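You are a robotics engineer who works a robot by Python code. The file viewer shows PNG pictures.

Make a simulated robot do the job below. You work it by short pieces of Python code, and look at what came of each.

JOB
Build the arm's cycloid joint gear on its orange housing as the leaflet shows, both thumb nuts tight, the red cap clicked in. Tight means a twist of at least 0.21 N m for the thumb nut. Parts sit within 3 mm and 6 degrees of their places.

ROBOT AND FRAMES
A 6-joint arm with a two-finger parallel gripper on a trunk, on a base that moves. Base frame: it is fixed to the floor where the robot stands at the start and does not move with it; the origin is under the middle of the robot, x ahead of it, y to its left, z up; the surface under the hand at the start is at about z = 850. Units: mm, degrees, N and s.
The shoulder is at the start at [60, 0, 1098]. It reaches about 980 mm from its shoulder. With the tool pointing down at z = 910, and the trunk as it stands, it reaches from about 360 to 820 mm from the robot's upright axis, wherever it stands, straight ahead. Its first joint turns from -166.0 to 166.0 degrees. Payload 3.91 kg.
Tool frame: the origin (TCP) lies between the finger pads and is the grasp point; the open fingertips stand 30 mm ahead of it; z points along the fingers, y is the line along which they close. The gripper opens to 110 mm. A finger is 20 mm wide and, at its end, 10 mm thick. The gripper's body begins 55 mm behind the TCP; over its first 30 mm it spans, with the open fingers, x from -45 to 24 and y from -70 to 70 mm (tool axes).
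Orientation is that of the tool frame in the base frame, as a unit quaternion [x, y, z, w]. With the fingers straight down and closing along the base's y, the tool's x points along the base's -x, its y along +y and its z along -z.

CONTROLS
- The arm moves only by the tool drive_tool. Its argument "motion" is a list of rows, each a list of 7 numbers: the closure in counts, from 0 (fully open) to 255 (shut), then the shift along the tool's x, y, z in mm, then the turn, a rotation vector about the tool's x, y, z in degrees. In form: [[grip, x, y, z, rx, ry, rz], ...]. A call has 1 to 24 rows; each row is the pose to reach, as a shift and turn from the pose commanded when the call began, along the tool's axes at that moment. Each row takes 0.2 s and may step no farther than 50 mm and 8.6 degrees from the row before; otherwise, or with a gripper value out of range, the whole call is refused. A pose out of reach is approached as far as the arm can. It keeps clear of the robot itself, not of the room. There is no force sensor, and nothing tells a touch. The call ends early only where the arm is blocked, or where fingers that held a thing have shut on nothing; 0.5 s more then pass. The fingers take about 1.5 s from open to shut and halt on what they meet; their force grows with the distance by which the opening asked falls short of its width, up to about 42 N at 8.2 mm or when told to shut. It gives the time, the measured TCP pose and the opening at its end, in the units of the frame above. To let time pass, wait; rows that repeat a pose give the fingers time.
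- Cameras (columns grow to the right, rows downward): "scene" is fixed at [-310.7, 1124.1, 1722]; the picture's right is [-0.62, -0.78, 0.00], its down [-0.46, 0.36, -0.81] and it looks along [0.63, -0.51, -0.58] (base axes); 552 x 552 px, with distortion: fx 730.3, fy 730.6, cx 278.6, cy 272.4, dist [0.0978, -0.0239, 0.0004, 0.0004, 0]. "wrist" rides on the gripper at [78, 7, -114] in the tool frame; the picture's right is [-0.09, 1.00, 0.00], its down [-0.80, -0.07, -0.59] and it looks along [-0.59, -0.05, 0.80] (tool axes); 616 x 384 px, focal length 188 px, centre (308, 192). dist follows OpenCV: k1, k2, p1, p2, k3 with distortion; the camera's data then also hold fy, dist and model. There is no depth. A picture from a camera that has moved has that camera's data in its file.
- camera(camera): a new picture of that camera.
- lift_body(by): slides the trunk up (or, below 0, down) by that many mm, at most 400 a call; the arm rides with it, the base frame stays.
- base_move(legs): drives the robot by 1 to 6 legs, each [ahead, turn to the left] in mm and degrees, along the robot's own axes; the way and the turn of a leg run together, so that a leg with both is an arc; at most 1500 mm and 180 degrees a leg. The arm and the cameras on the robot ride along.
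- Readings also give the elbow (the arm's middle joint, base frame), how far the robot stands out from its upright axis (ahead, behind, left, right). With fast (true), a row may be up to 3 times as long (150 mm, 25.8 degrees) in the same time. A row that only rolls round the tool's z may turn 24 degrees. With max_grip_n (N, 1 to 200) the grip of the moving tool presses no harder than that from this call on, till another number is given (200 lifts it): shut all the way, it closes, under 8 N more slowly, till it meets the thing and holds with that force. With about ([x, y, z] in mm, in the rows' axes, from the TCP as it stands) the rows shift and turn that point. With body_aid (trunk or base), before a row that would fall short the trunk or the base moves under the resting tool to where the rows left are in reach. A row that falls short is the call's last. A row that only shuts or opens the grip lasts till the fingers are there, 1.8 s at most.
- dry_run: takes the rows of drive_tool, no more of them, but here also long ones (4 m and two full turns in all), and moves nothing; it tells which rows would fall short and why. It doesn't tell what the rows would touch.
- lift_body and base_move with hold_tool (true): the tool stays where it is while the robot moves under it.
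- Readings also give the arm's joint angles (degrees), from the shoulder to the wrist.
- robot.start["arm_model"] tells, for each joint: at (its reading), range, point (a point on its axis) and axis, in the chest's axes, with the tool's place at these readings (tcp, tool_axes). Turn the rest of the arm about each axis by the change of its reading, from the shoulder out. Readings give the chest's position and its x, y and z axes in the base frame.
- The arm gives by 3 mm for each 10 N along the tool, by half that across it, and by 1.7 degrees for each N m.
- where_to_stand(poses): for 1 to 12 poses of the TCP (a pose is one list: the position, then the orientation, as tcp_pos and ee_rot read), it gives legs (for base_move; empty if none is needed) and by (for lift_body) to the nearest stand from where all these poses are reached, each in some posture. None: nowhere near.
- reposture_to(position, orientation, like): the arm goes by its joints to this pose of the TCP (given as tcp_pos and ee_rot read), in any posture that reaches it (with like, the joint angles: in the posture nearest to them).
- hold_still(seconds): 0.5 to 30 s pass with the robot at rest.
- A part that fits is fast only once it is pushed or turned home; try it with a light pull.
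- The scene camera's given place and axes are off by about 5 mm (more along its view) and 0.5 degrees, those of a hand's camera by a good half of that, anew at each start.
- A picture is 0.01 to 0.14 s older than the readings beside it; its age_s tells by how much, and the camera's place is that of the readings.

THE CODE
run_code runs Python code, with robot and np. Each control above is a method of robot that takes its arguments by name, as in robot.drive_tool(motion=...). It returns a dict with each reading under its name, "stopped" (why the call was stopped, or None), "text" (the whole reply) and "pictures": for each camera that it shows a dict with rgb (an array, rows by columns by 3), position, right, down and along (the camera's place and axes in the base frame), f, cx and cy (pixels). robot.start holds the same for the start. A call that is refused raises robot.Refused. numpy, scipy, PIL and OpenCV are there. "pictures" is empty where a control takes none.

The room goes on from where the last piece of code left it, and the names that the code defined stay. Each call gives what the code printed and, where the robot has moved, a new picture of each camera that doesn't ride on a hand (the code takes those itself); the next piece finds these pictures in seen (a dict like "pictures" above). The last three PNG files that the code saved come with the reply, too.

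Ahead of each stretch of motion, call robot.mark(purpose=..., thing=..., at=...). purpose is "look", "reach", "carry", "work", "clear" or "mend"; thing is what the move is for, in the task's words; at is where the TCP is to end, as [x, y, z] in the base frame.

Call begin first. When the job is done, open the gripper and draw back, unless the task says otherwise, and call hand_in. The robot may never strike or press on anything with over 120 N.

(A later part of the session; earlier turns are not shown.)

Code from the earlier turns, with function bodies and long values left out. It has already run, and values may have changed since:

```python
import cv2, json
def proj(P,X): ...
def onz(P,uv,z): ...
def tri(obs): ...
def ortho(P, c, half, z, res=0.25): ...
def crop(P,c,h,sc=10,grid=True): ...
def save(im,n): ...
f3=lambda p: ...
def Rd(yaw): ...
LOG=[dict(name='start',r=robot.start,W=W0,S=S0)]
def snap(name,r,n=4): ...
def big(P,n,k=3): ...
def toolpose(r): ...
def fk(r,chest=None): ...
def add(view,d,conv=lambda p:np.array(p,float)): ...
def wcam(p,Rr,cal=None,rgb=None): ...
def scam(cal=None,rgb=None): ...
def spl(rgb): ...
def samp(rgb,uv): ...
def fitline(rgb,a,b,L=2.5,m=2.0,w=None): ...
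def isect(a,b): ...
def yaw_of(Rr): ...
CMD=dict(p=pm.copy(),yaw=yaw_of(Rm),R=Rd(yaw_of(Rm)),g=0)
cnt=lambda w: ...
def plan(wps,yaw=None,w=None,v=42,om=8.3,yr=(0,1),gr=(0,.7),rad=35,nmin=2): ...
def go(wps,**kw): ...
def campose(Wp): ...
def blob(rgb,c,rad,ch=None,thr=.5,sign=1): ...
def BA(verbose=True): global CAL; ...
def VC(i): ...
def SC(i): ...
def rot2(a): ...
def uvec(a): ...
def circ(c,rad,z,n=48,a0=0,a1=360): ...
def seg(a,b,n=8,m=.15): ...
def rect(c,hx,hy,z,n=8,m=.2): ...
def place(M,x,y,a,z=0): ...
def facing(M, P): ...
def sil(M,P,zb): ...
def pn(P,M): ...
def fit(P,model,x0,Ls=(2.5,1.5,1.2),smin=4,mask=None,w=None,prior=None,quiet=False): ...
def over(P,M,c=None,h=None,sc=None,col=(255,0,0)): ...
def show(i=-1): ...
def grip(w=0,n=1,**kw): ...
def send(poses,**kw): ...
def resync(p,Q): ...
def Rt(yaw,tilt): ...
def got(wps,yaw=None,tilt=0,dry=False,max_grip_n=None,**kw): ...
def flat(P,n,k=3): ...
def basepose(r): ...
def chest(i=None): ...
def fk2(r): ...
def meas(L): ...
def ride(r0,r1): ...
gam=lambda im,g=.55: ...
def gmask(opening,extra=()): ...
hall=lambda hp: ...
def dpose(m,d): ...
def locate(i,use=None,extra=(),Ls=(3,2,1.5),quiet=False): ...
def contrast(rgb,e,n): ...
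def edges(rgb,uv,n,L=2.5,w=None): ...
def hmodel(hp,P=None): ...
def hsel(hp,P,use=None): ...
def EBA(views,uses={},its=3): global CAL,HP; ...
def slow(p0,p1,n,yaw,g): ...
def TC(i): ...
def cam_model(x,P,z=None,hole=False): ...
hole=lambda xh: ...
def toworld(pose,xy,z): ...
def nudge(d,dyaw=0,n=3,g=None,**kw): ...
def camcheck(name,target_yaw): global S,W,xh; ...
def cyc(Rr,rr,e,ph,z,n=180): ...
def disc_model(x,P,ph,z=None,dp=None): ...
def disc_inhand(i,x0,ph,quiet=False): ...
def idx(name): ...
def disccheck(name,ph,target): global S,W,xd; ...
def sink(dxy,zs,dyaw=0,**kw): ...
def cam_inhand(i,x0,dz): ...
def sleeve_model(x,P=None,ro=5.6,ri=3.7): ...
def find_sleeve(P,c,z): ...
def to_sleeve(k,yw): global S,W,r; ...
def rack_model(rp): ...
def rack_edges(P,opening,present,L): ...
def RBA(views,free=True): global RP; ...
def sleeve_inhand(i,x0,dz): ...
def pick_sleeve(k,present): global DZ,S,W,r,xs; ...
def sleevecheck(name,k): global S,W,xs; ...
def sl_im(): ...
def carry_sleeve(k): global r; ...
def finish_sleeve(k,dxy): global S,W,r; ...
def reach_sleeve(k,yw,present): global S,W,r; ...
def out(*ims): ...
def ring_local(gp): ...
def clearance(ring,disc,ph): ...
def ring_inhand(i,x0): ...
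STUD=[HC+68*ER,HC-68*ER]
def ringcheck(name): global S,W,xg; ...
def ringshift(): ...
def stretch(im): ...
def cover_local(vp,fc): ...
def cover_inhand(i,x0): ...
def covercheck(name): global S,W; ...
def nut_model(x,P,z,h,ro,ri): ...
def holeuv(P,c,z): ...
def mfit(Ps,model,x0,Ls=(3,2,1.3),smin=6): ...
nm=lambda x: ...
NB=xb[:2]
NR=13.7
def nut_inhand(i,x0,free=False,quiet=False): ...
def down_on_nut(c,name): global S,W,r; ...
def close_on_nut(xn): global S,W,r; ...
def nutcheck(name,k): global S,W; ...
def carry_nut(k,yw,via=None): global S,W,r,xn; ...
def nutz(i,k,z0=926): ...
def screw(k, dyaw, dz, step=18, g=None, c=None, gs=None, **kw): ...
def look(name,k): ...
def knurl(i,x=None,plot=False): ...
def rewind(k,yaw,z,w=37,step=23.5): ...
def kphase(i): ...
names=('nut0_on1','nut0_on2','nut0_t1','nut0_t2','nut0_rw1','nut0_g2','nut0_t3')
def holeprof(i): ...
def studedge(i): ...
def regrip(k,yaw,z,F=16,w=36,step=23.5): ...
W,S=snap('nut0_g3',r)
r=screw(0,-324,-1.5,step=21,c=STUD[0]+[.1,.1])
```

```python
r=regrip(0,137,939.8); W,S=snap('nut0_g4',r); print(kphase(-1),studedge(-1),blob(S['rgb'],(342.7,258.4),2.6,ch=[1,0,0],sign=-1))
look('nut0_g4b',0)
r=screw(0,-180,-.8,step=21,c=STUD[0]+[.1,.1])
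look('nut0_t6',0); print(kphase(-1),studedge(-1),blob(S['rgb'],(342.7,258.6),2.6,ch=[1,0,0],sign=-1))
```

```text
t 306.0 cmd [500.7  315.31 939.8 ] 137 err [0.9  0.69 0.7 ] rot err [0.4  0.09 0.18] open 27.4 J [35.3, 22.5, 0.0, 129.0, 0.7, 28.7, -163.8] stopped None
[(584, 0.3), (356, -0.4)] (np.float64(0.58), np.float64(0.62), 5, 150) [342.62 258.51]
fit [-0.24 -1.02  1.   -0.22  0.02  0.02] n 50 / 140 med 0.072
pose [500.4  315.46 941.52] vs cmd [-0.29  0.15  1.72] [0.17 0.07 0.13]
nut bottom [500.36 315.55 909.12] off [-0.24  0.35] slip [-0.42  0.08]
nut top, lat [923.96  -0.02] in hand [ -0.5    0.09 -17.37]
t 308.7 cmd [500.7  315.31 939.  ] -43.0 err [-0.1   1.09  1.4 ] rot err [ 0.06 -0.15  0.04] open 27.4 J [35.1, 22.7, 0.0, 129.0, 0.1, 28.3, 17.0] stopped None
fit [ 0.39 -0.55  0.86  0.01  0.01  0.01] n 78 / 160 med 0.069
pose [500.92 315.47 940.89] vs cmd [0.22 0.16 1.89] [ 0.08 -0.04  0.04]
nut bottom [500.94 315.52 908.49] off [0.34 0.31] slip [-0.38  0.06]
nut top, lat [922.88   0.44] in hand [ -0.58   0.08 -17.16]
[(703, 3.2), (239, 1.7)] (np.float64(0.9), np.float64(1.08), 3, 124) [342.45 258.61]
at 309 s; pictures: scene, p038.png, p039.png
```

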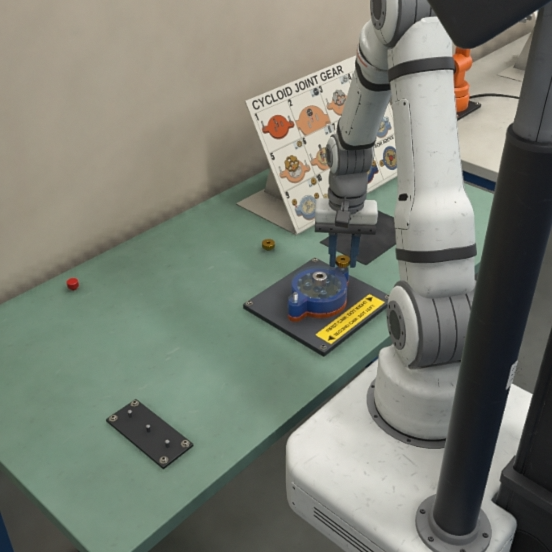

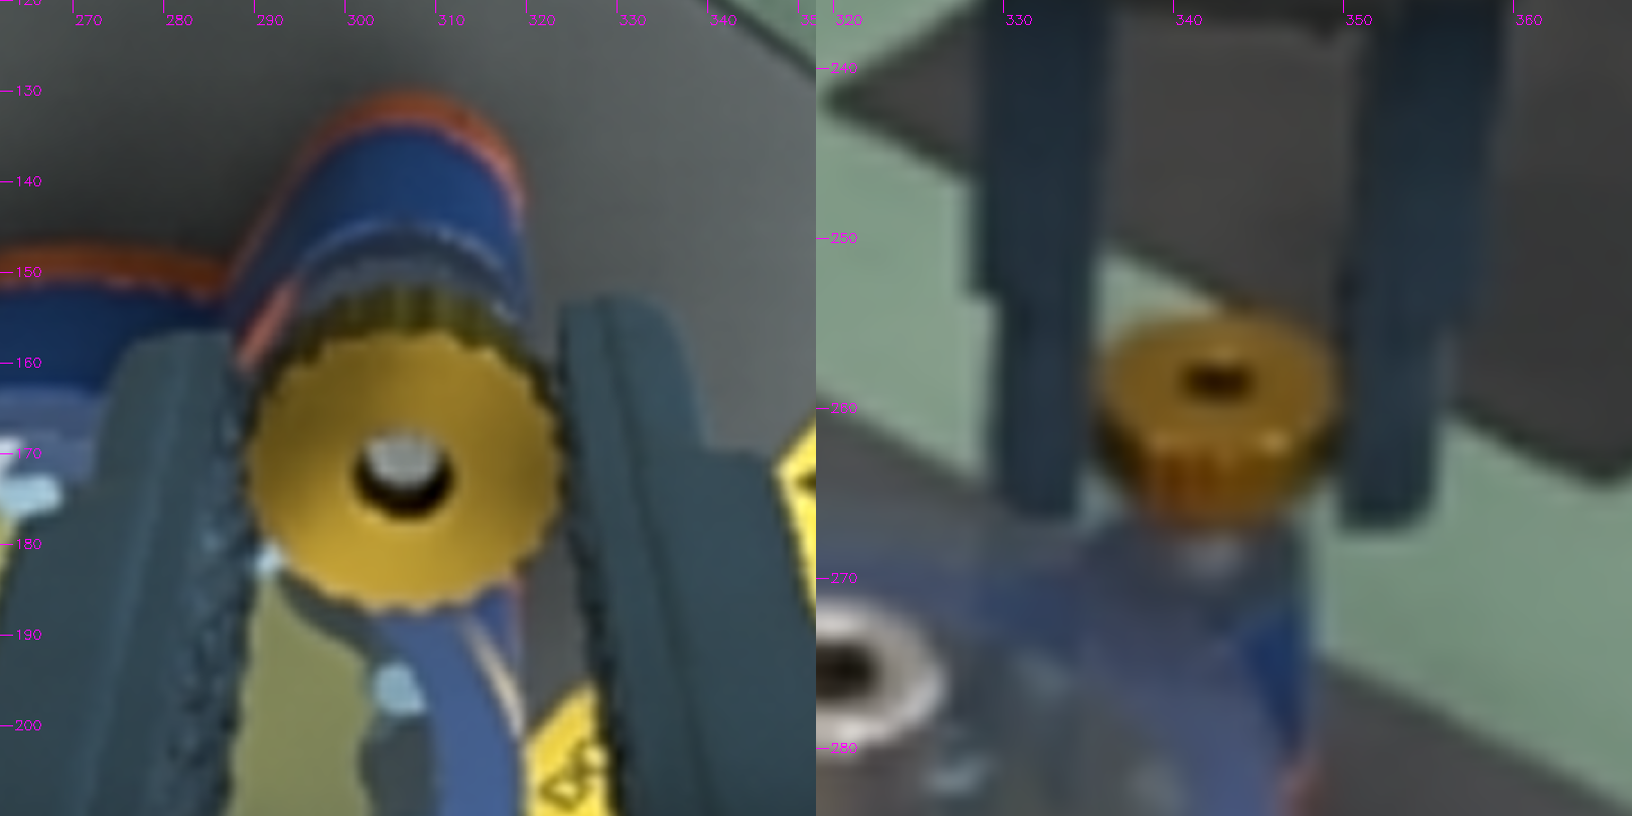

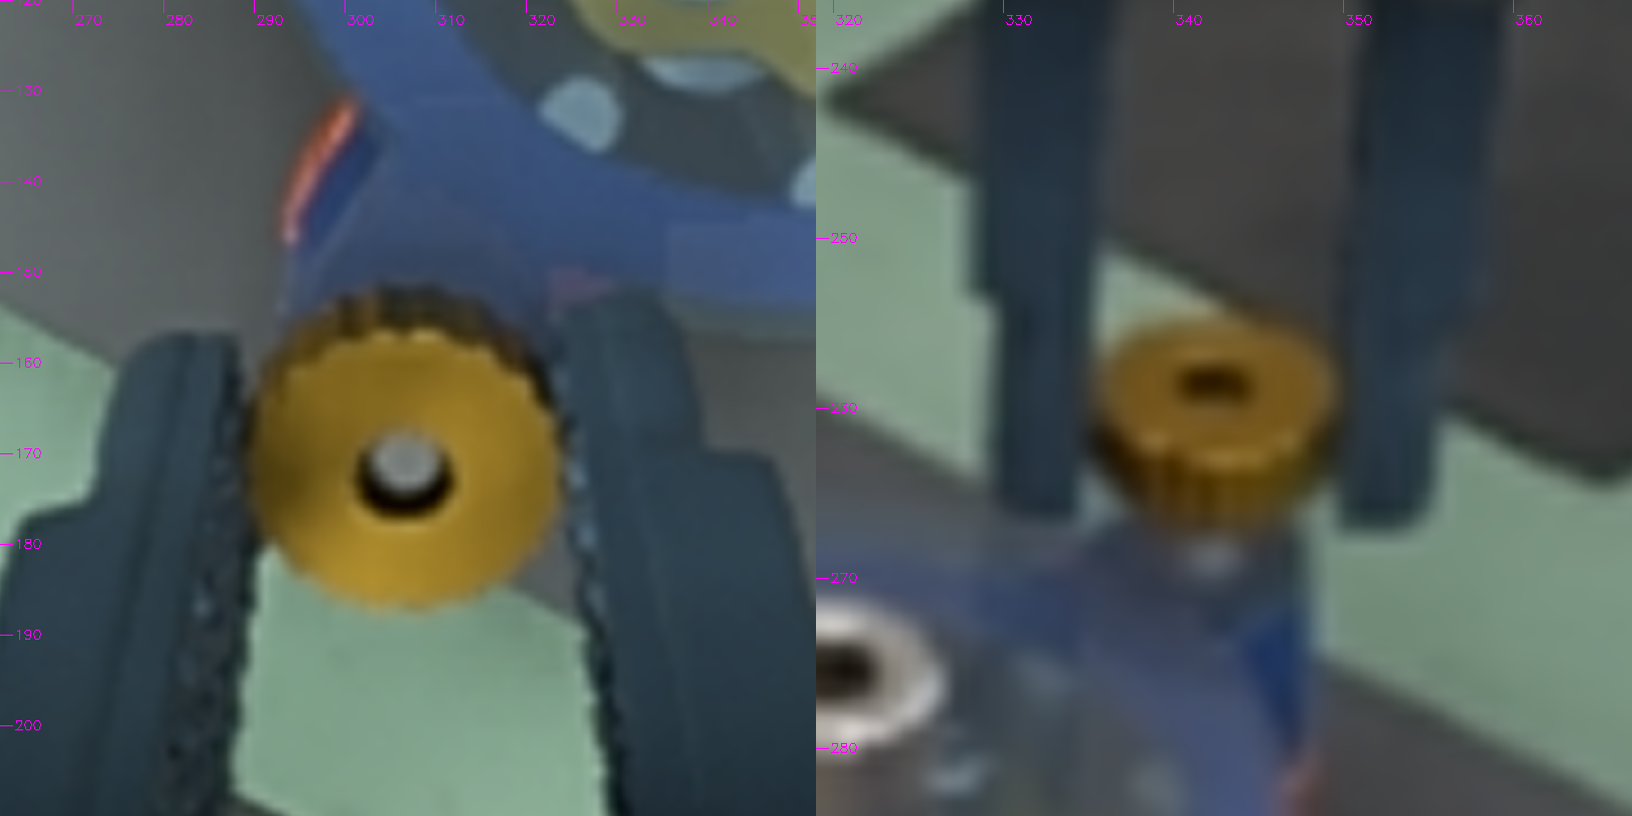

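```python
r=screw(0,-144,-.4,step=21,c=STUD[0]+[.1,.1])
look('nut0_t7',0); print(kphase(-1),studedge(-1))
```

```text
t 311.0 cmd [500.7  315.31 938.6 ] -187.0 err [-0.6   1.29  1.3 ] rot err [ 0.12  0.11 -0.34] open 27.4 J [35.2, 22.7, 0.0, 129.0, 0.1, 28.4, 161.2] stopped None
fit [ 0.25 -0.59  0.36 -0.08  0.01  0.06] n 50 / 160 med 0.063
pose [500.48 315.73 939.64] vs cmd [-0.22  0.43  1.04] [ 0.04  0.1  -0.24]
nut bottom [500.42 315.76 907.24] off [-0.17  0.55] slip [-0.24 -0.  ]
nut top, lat [922.07  -0.5 ] in hand [  0.2   -0.04 -18.24]
[(926, 1.8), (267, 1.5)] (np.float64(1.02), np.float64(1.16), 0, 198)
at 311 s; pictures: scene, p040.png
```

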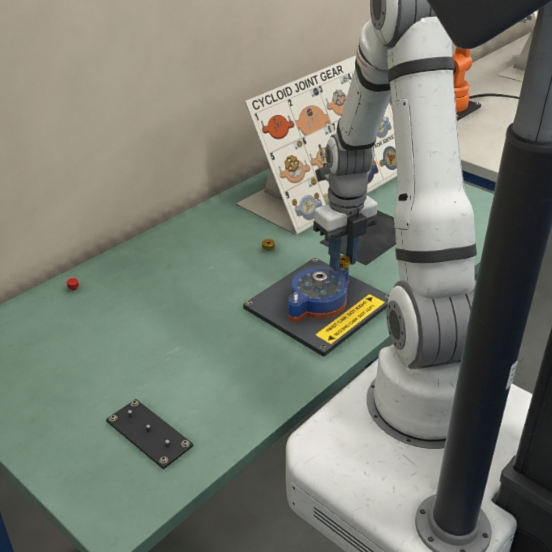

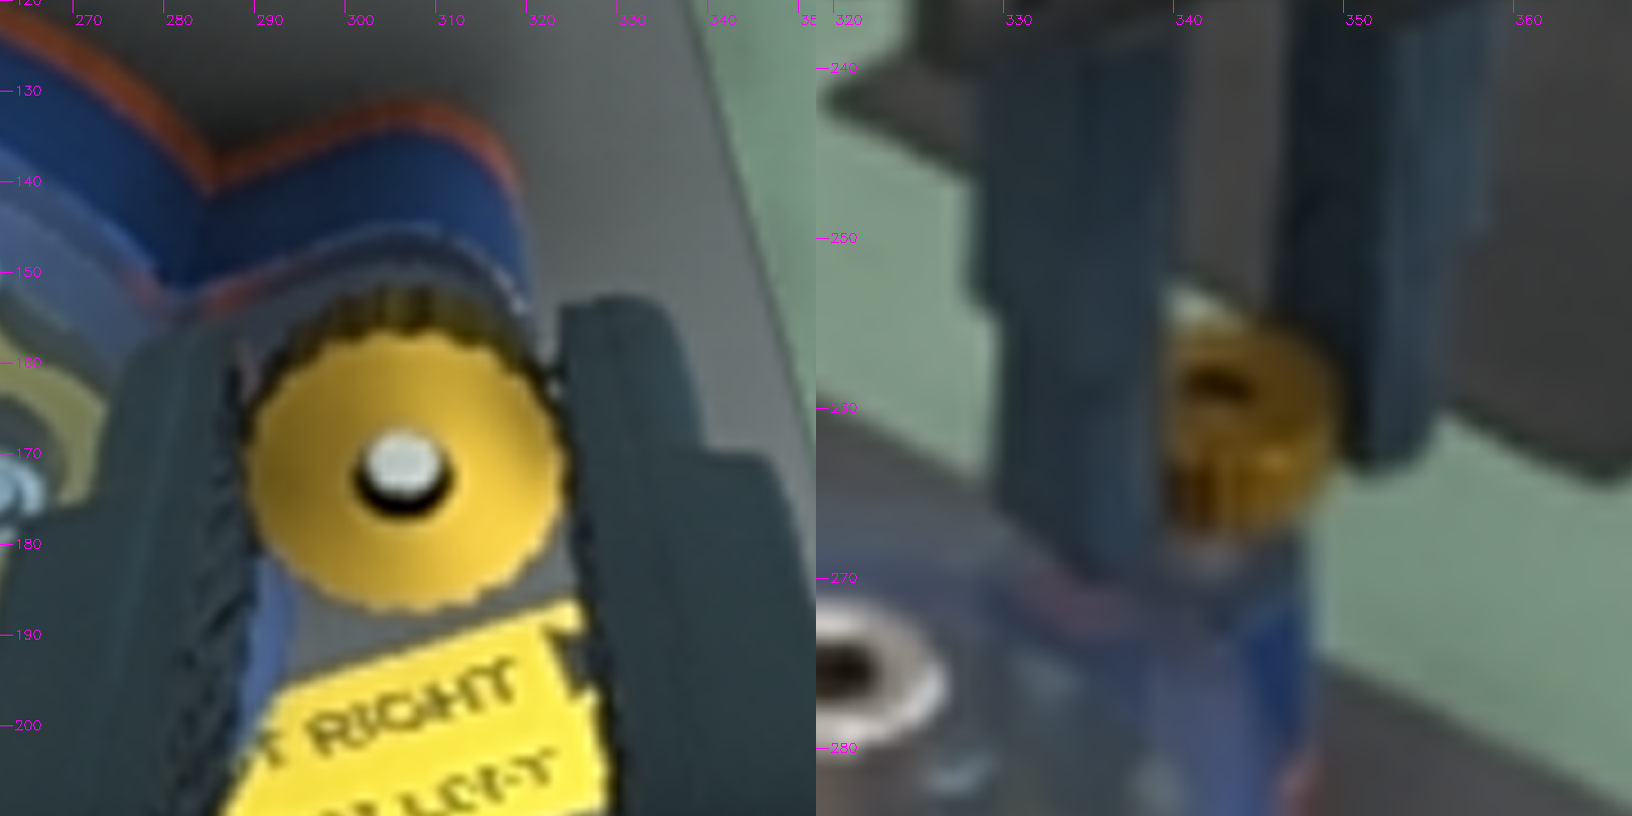

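```python
r=regrip(0,137,938.8,F=20); W,S=snap('nut0_g5',r); print(kphase(-1),studedge(-1))
r=screw(0,-180,-.6,step=21,c=STUD[0]+[.1,.1])
look('nut0_t8',0); print(kphase(-1),studedge(-1))
```

```text
t 316.3 cmd [500.7  315.31 938.8 ] 137 err [0.2  0.79 1.9 ] rot err [0.15 0.06 0.04] open 26.8 J [35.2, 22.7, 0.0, 128.9, 0.1, 28.5, -163.2] stopped None
[(602, -0.3), (224, 1.9)] (np.float64(1.1), np.float64(1.28), 2, 151)
t 318.9 cmd [500.7  315.31 938.2 ] -43.0 err [-0.1   1.29  1.7 ] rot err [-0.02  0.26  0.69] open 26.4 J [35.0, 22.8, 0.0, 128.9, -0.4, 28.4, 16.9] stopped None
fit [ 0.1  -0.43  0.99 -0.03  0.    0.04] n 77 / 160 med 0.07
pose [500.93 315.47 940.39] vs cmd [0.23 0.16 2.19] [-0.09  0.22  0.68]
nut bottom [500.81 315.42 907.99] off [0.21 0.21] slip [-0.57  0.02]
nut top, lat [921.98   0.31] in hand [  0.24  -0.04 -18.92]
[(606, -9.0), (229, 8.4)] (np.float64(1.66), np.float64(1.6), 9, 130)
at 319 s; pictures: scene, p041.png
```

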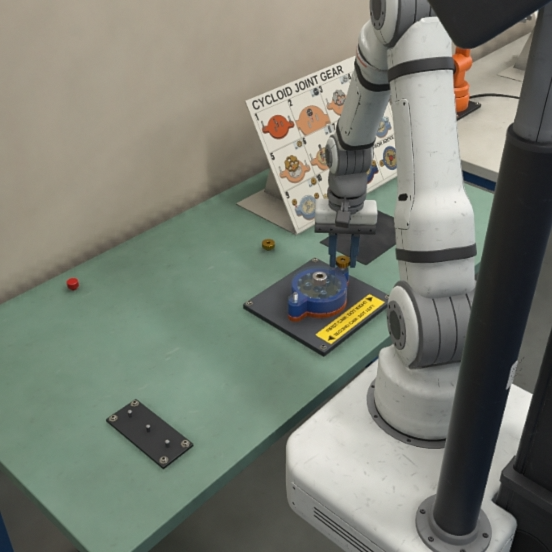

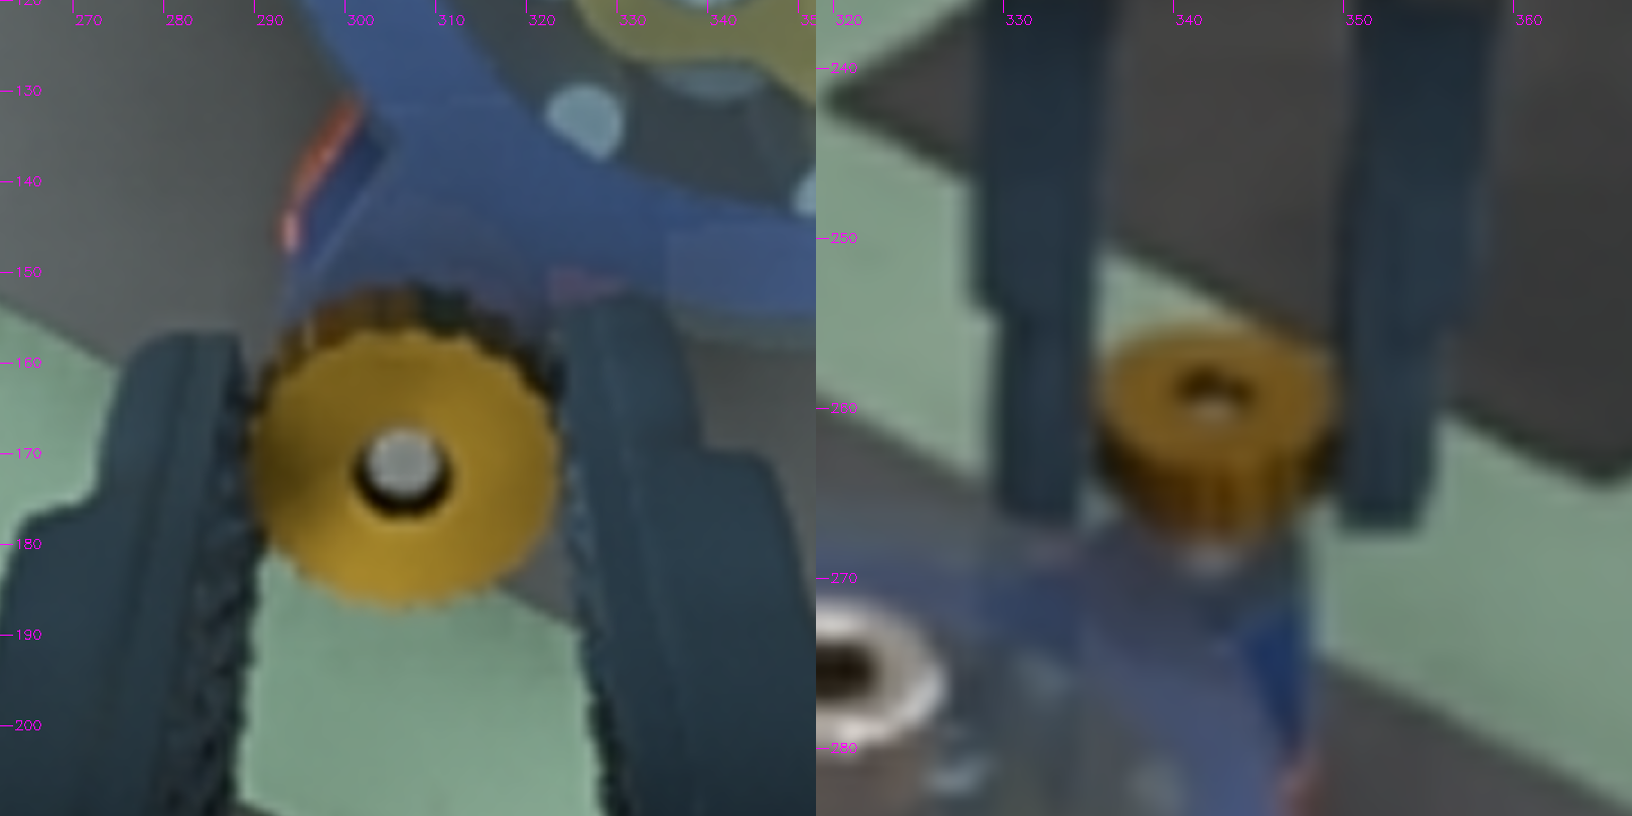

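```python
r=screw(0,-8,0,step=4,c=STUD[0]+[.1,.1])
look('nut0_t9',0); print(kphase(-1),studedge(-1))
```

```text
t 319.9 cmd [500.7  315.31 938.2 ] -51.0 err [ 0.5  -0.61  0.1 ] rot err [-0.1   0.05  0.23] open 27.0 J [35.0, 22.7, 0.0, 129.1, -0.4, 28.2, 25.3] stopped None
fit [0.56 0.25 1.4  0.02 0.04 0.22] n 74 / 160 med 0.079
pose [500.88 315.56 940.15] vs cmd [0.18 0.26 1.95] [-0.14  0.07  0.44]
nut bottom [500.84 315.48 907.75] off [0.24 0.28] slip [-0.4  -0.06]
nut top, lat [921.83   0.29] in hand [  0.9   -0.14 -19.65]
[(756, -4.0), (240, -3.9)] (np.float64(1.62), np.float64(1.62), 10, 154)
at 320 s; pictures: scene, p042.png
```

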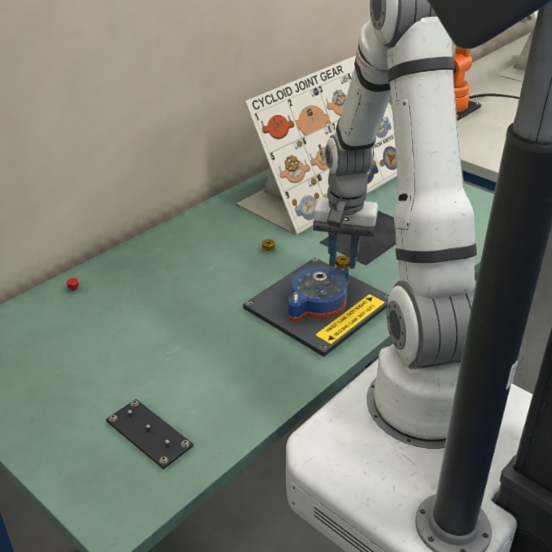

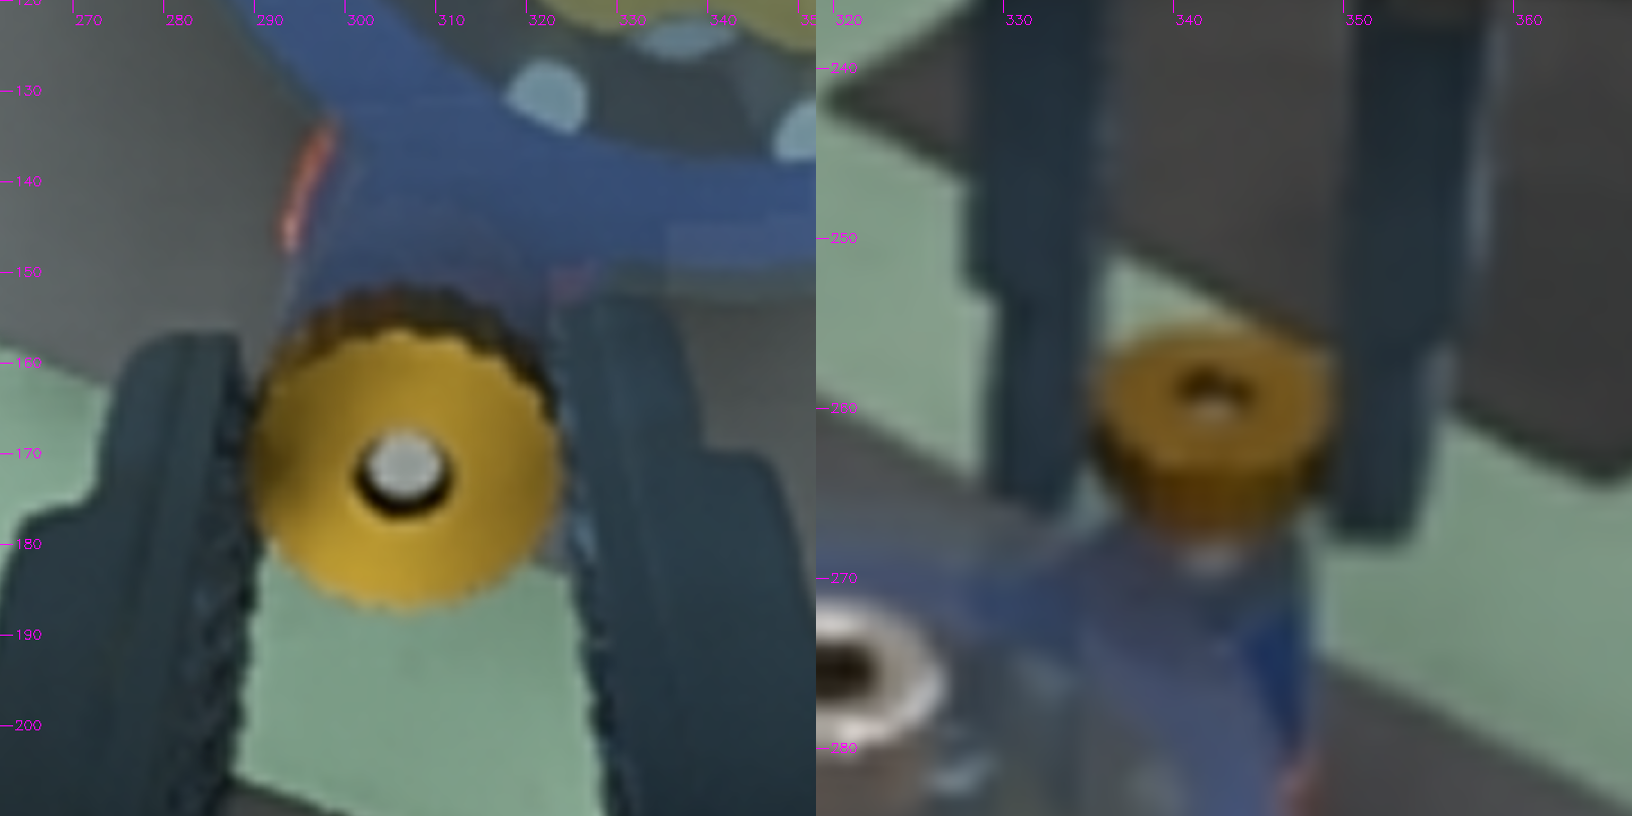

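```python
r=screw(0,-14,0.3,step=3.5,c=STUD[0]+[.1,.1],max_grip_n=32)
look('nut0_t10',0); print(kphase(-1),studedge(-1))
```

```text
t 321.3 cmd [500.7  315.31 938.5 ] -65.0 err [ 0.3  -0.31 -0.3 ] rot err [-0.18 -0.29  0.32] open 27.0 J [35.1, 22.7, 0.0, 129.2, -0.1, 27.9, 38.9] stopped None
fit [-0.09 -0.2   0.88  0.09 -0.01  0.2 ] n 74 / 160 med 0.106
pose [500.51 315.71 939.82] vs cmd [-0.18  0.4   1.32] [-0.07 -0.22  0.51]
nut bottom [500.64 315.67 907.42] off [0.04 0.46] slip [ 0.06 -0.13]
nut top, lat [921.68   0.02] in hand [  0.78  -0.23 -18.7 ]
[(1100, 8.9), (274, -8.2)] (np.float64(1.56), np.float64(1.58), 3, 172)
at 321 s; pictures: scene, p043.png
```

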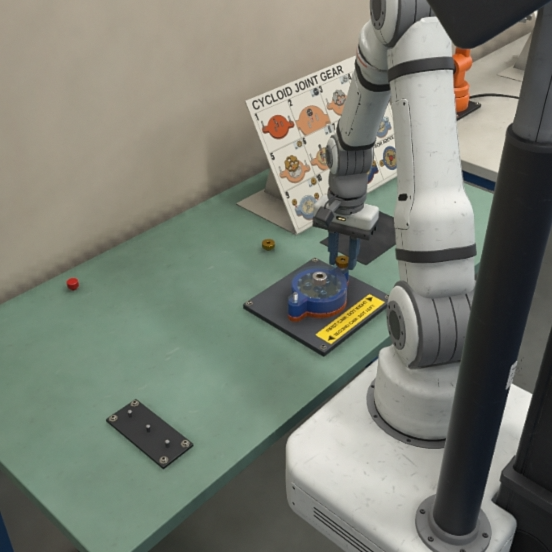

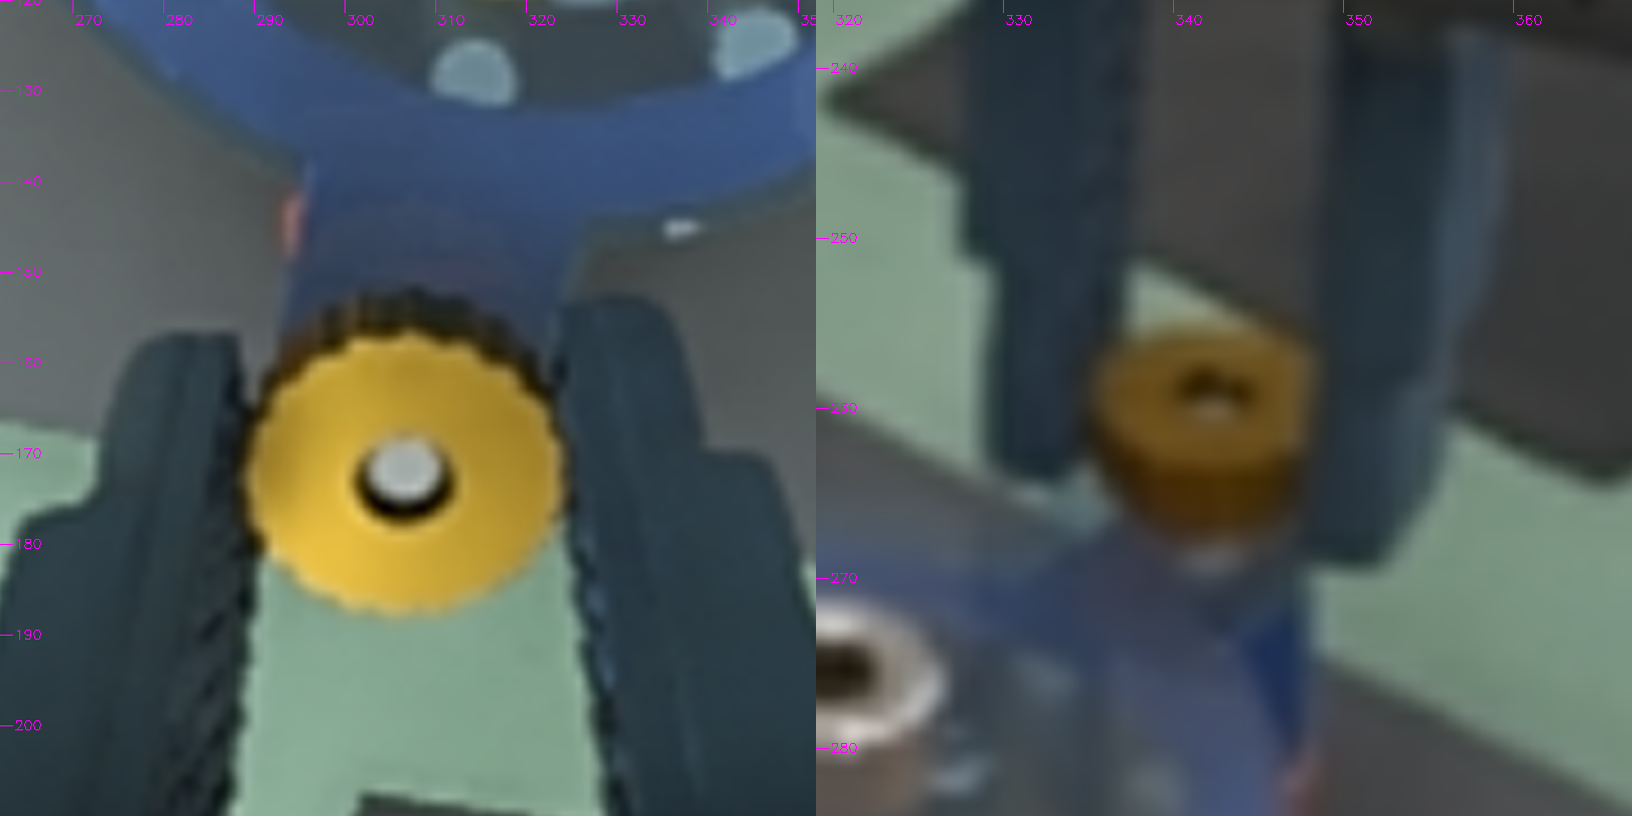

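```python
def fingers(i):
    a=LOG[i]['W']['rgb'].astype(float); res=[]
    for (u0,u1,v0,v1) in ((256,272,184,192),(344,362,184,192)):
        us=np.arange(u0,u1,.05); e=[]
        for v in range(v0,v1):
            p=samp(LOG[i]['W']['rgb'],np.c_[us,0*us+v]); g=np.linalg.norm(np.gradient(p,axis=0),axis=1); j=g.argmax(); k=slice(max(0,j-25),j+26); w=g[k]**2
            e.append((us[k]*w).sum()/w.sum())
        res.append(np.mean(e))
    return np.r_[res,res[1]-res[0]]
for n_ in ('nut0_t1','nut0_t3','nut0_t6','nut0_t8','nut0_t9','nut0_t10'): print(n_,fingers(idx(n_)),LOG[idx(n_)]['r']['opening'])
print(r['text'])
out(*[crop(LOG[idx(n_)]['W'],(307,180),(60,45),7)[0] for n_ in ('nut0_t9','nut0_t10')])
```

```text
nut0_t1 [261.2  352.19  90.98] 26.7
nut0_t3 [261.12 352.25  91.13] 26.8
nut0_t6 [260.92 352.59  91.67] 27.4
nut0_t8 [261.27 352.08  90.81] 26.4
nut0_t9 [261.13 353.12  91.99] 27.0
nut0_t10 [261.13 352.14  91.02] 27.0
time: 321.3
tcp_pos: [501.0, 315.0, 938.2]
ee_rot: [0.535, 0.845, 0.0, 0.003]
opening: 27.0
joint angles: [35.1, 22.7, 0.0, 129.2, -0.1, 27.9, 38.9]
elbow: [309.8, 407.6, 1452.0]
joints allow a turn about the tool's z of: [130.0, -210.0]
trunk travel left (down, up): [-523.0, 87.0]
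robot x, y, heading: [84.1, 481.7, 9.3]
stands out: [446.0, 260.0, 265.0, 285.0]
chest position: [83.2, 479.9, 1098.1]
chest axes: [[0.9871, 0.1601, -0.0002], [-0.1601, 0.9871, -0.0002], [0.0001, 0.0002, 1.0]]
at 321 s; pictures: p044.png
```

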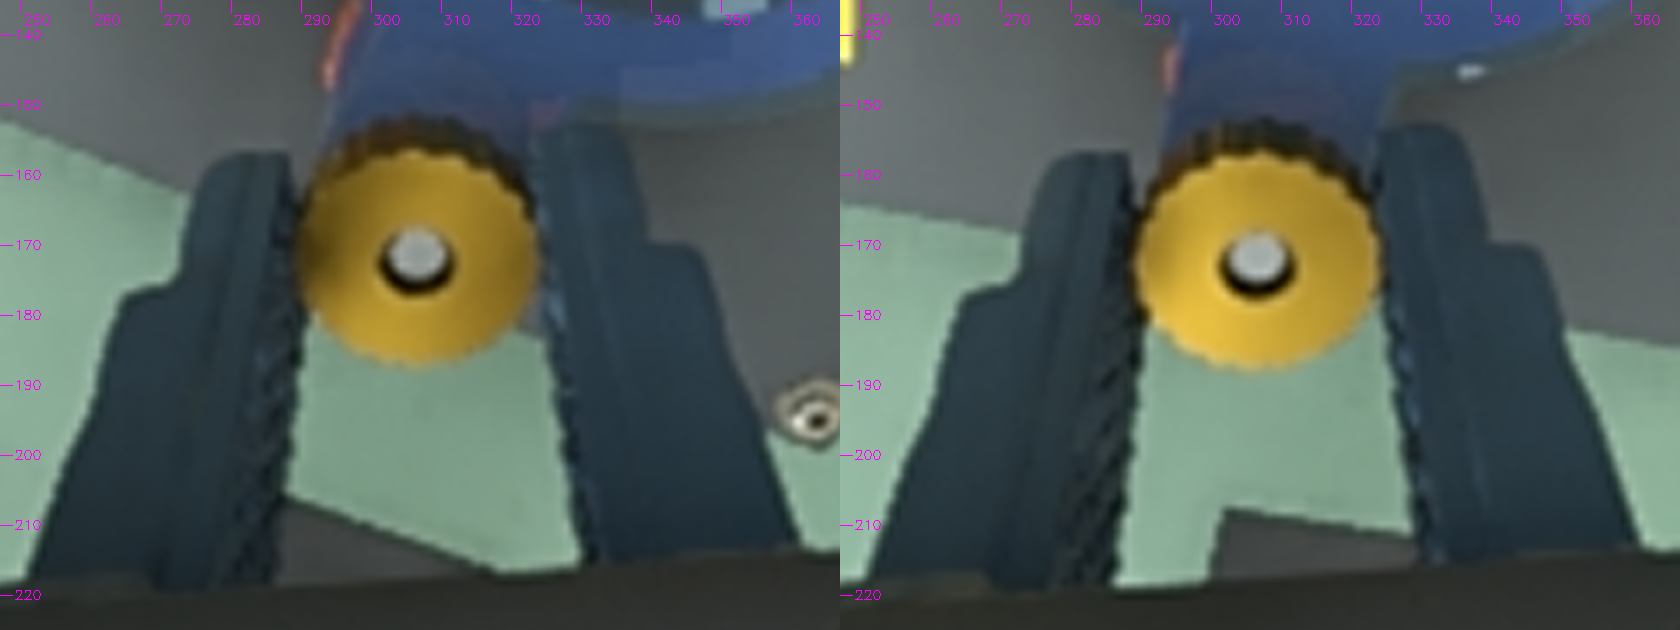

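```python
robot.mark(purpose='clear',thing='first thumb nut',at=[*STUD[0],960])
r=grip(40)
W,S=snap('nut0_rel',r); print(kphase(-1))
robot.mark(purpose='reach',thing='second thumb nut',at=[*NB,882])
ps=plan([(*CMD['p'][:2],972),(*NB,955),(*NB,912)],yaw=-45,w=46,v=30,rad=30,yr=(.15,.85)); ps+=slow(ps[-1][0],(*NB,906),3,-45,cnt(46))
print(len(ps)); r=send(ps)
W,S=snap('nutB_hover',r); show()
V=VC(-1); x=fit(V,lambda x:nm([x[0],x[1],864.7,NR,4.3]),NB,mask=gmask(r['opening']+1),smin=6)
print(x-NB)
out(cv2.resize(W['rgb'],None,fx=2,fy=2),over(V,nm([*x,864.7,NR,4.3])))
```

```text
t 322.1 cmd [500.7  315.31 938.5 ] -65.0 err [ 0.   -0.71 -0.7 ] rot err [-0.12 -0.19 -0.25] open 39.8 J [35.1, 22.7, 0.0, 129.3, -0.1, 27.9, 39.5] stopped None
[(1175, -8.8), (238, -8.5)]
14
t 325.4 cmd [703.14 337.43 906.  ] -45 err [-1.44  0.57  0.7 ] rot err [ 0.11 -0.04 -0.03] open 45.8 J [24.4, 43.7, 0.0, 94.4, 0.0, 41.9, 29.8] stopped None
tcp [-1.44  0.57  0.7 ] cam [-0.59  0.77 -0.87] fk [-2.01  0.11  0.17]
fit [703.13 338.55] n 112 / 112 med 0.16
[-0.01  1.13]
at 325 s; pictures: scene, p045.png
```

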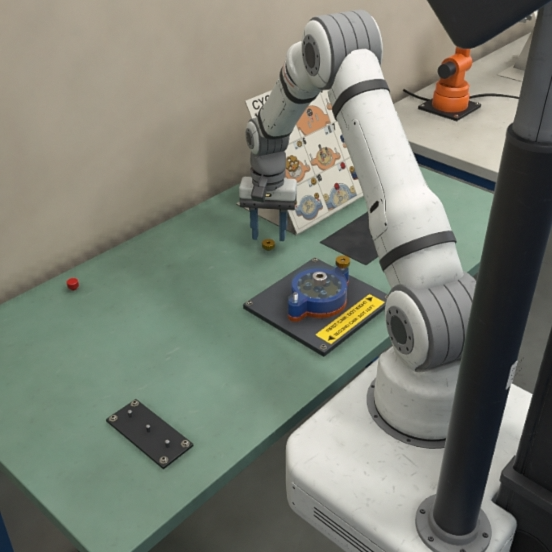

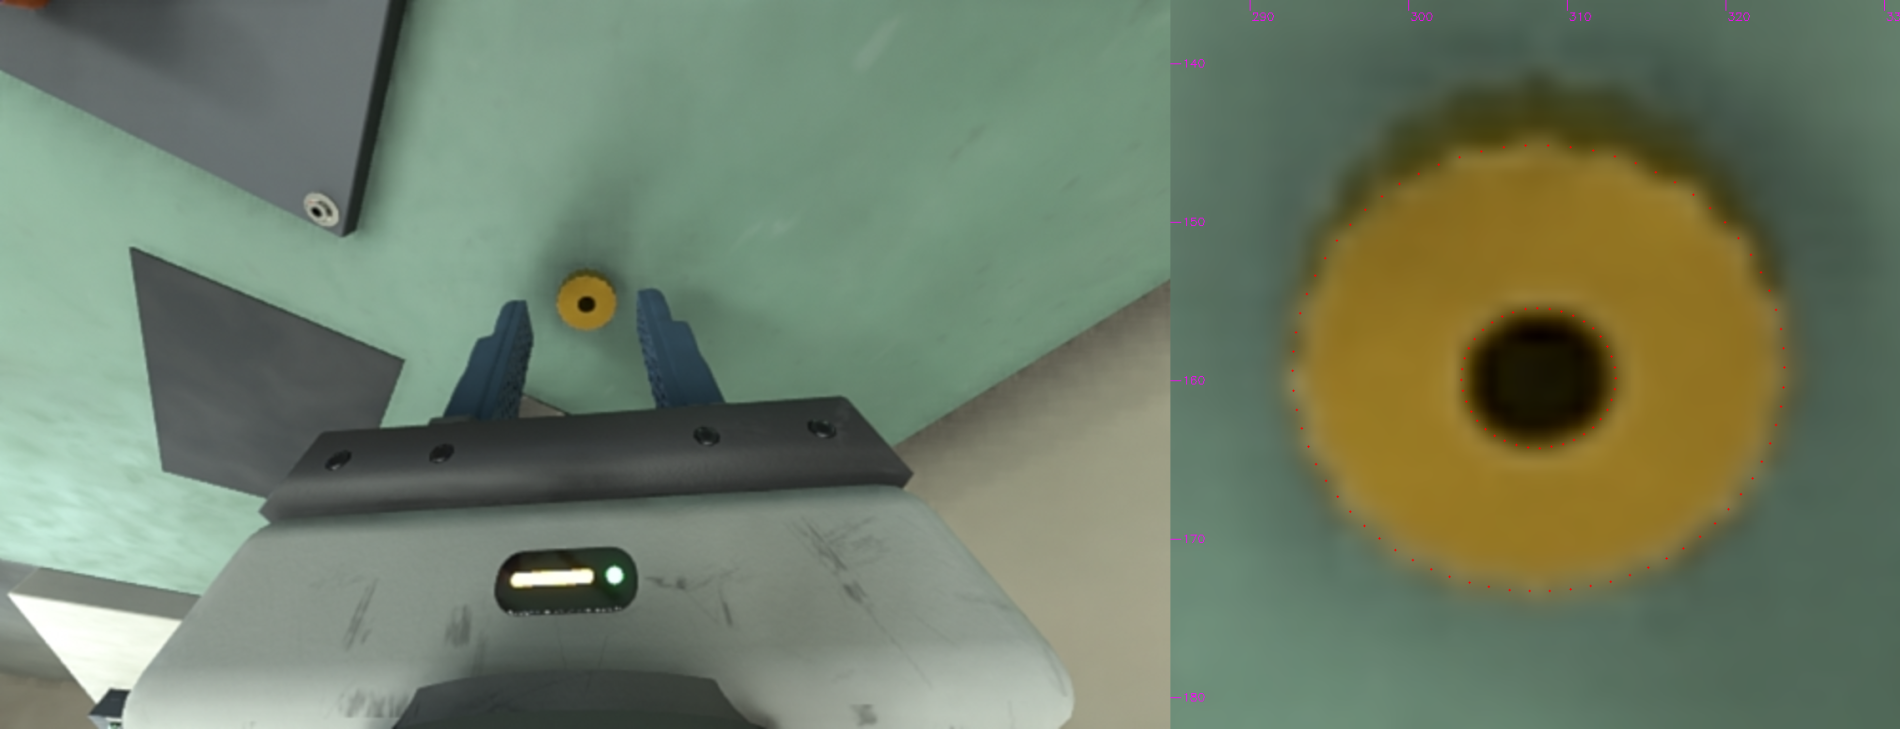

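```python
xn=down_on_nut(np.array([703.3,338.4]),'nutB_down'); print(xn)
out(over(TC(-1),nm([*xn,NR,4.3]),h=45))
```

```text
t 327.4 cmd [703.3 338.4 882.1] -45.0 err [ 0.3 -0.8  0.7] rot err [ 0.11 -0.04 -0.03] open 34.3 J [24.3, 46.2, 0.0, 94.0, 0.0, 39.9, 29.9] stopped None
tcp [ 0.3 -0.8  0.7] cam [ 0.38 -0.1   0.09] fk [-0.4  -0.27  0.6 ]
fit [-0.59 -0.25] n 103 / 112 med 0.14
fit [ -0.49  -0.26 -18.16] n 103 / 112 med 0.134
[ -0.59  -0.25 -17.98]
at 327 s; pictures: scene, p046.png
```

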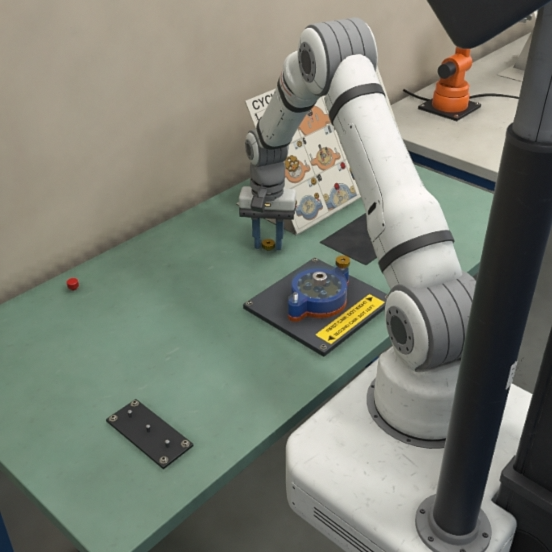

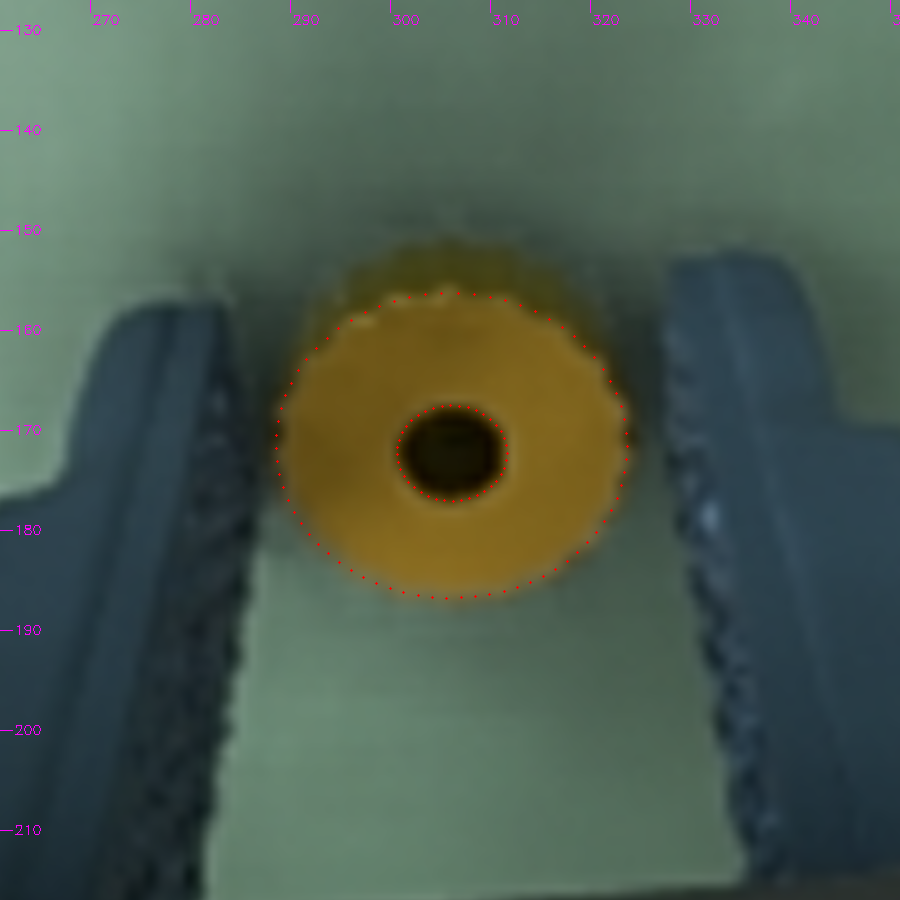

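```python
xn=close_on_nut(xn*[.5,.5,1]); print(xn)
hb,sl=carry_nut(1,70)
uv=proj(SC(-1),np.array([[*STUD[1],920]]))[0]
out(crop(W,(307,165),45,9)[0],crop(S,uv,30,14)[0])
```

```text
t 328.4 cmd [703.05 338.5  882.1 ] -45.0 err [ 1.05 -0.3   1.7 ] rot err [ 0.04  0.11 -0.03] open 27.6 J [24.3, 46.2, 0.0, 94.0, 0.0, 40.0, 29.9] stopped None
fit [-0.09  0.03] n 84 / 112 med 0.204
[ -0.09   0.03 -17.98]
t 329.3 cmd [703.05 338.5  890.1 ] -45.0 err [ 0.25 -1.3  -0.6 ] rot err [ 0.04  0.11 -0.03] open 27.6 J [24.4, 45.4, 0.0, 94.1, 0.0, 40.6, 29.9] stopped None
fit [-0.12 -0.01] n 84 / 112 med 0.181
t 333.8 cmd [480.57 450.05 955.48] 70 err [1.63 0.65 1.82] rot err [ 0.41  0.01 -0.36] open 27.6 J [16.0, 14.9, 0.0, 138.2, 0.7, 26.9, -77.1] stopped None
fit [-0.58 -0.73  0.6  -0.13  0.01 -0.06] n 78 / 160 med 0.062
pose [480.81 449.83 957.16] vs cmd [ 0.23 -0.22  1.68] [ 0.18 -0.01 -0.37]
nut bottom [480.76 449.87 924.28] off [0.14 0.14] slip [0.01 0.05]
at 334 s; pictures: scene, p047.png
```

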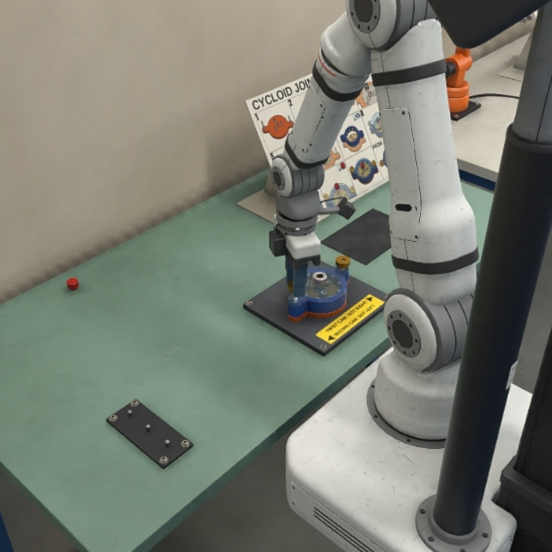

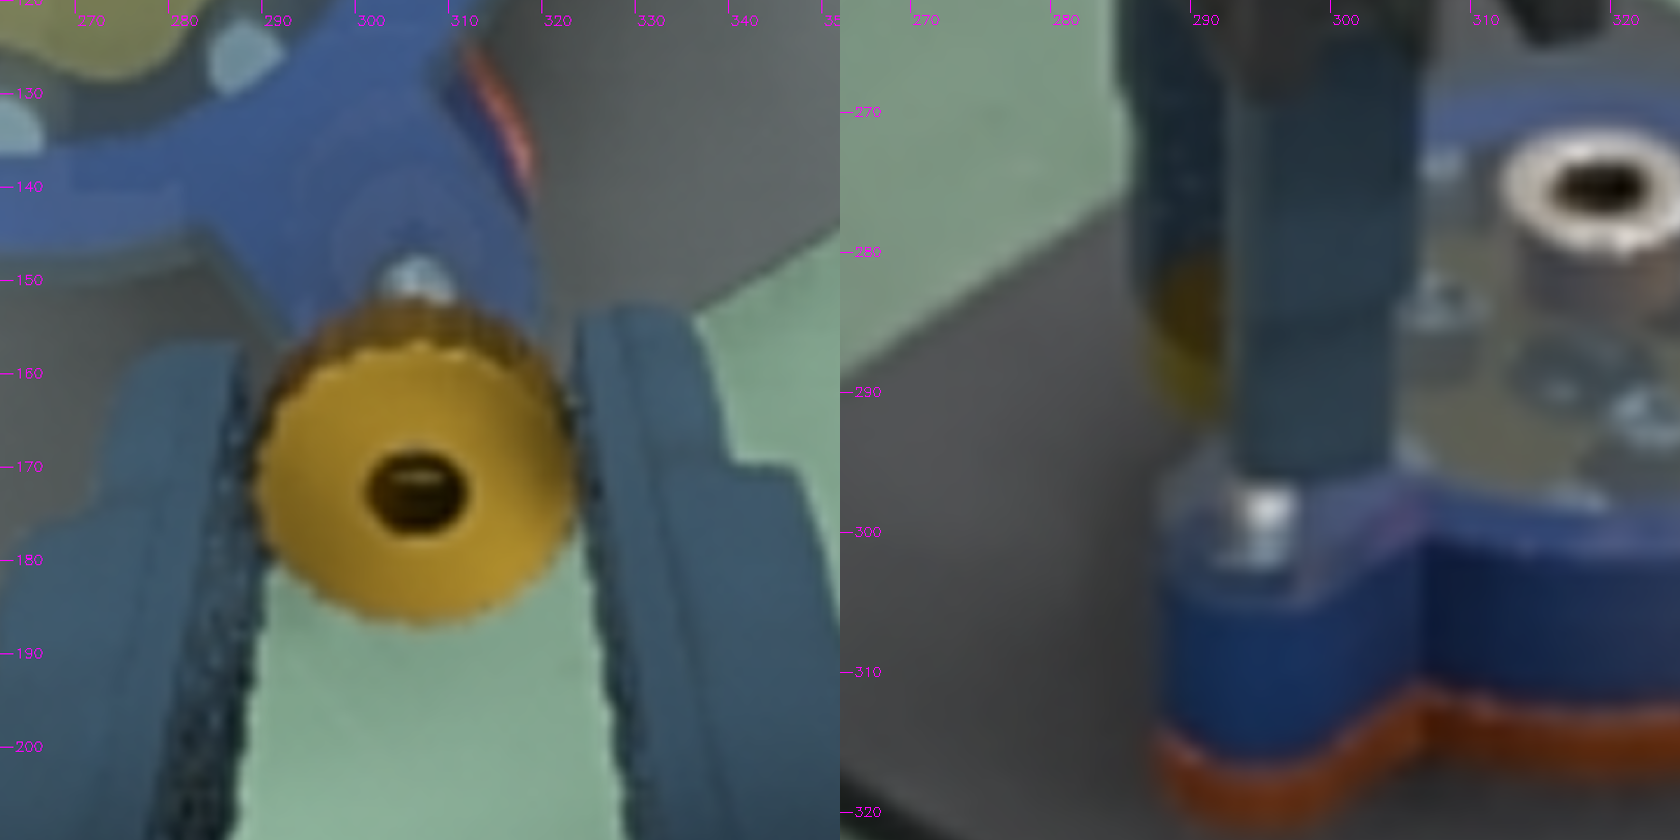

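```python
r=sink([0.,0.],[1.5,3.3,5.1,6.9,8.7,10.3,11.6,12.6,13.2])
look('nut1_on',1); print(kphase(-1),studedge(-1))
```

```text
t 336.0 cmd [480.57 450.05 942.28] 70 err [-0.57 -0.45  2.52] rot err [ 0.32 -0.06 -0.36] open 27.6 J [16.1, 16.9, 0.0, 138.6, 0.8, 24.6, -77.3] stopped None
fit [ 0.34 -1.11  0.33 -0.12 -0.   -0.04] n 80 / 160 med 0.054
pose [480.59 449.43 944.98] vs cmd [ 0.01 -0.62  2.7 ] [ 0.2   0.02 -0.35]
nut bottom [480.52 449.47 912.1 ] off [-0.1  -0.26] slip [0.27 0.08]
nut top, lat [926.95   0.07] in hand [ -0.22   0.16 -17.31]
[(623, -6.4), (196, -6.7)] (np.float64(-1.36), np.float64(-1.2), 14, 77)
at 336 s; pictures: scene, p048.png
```

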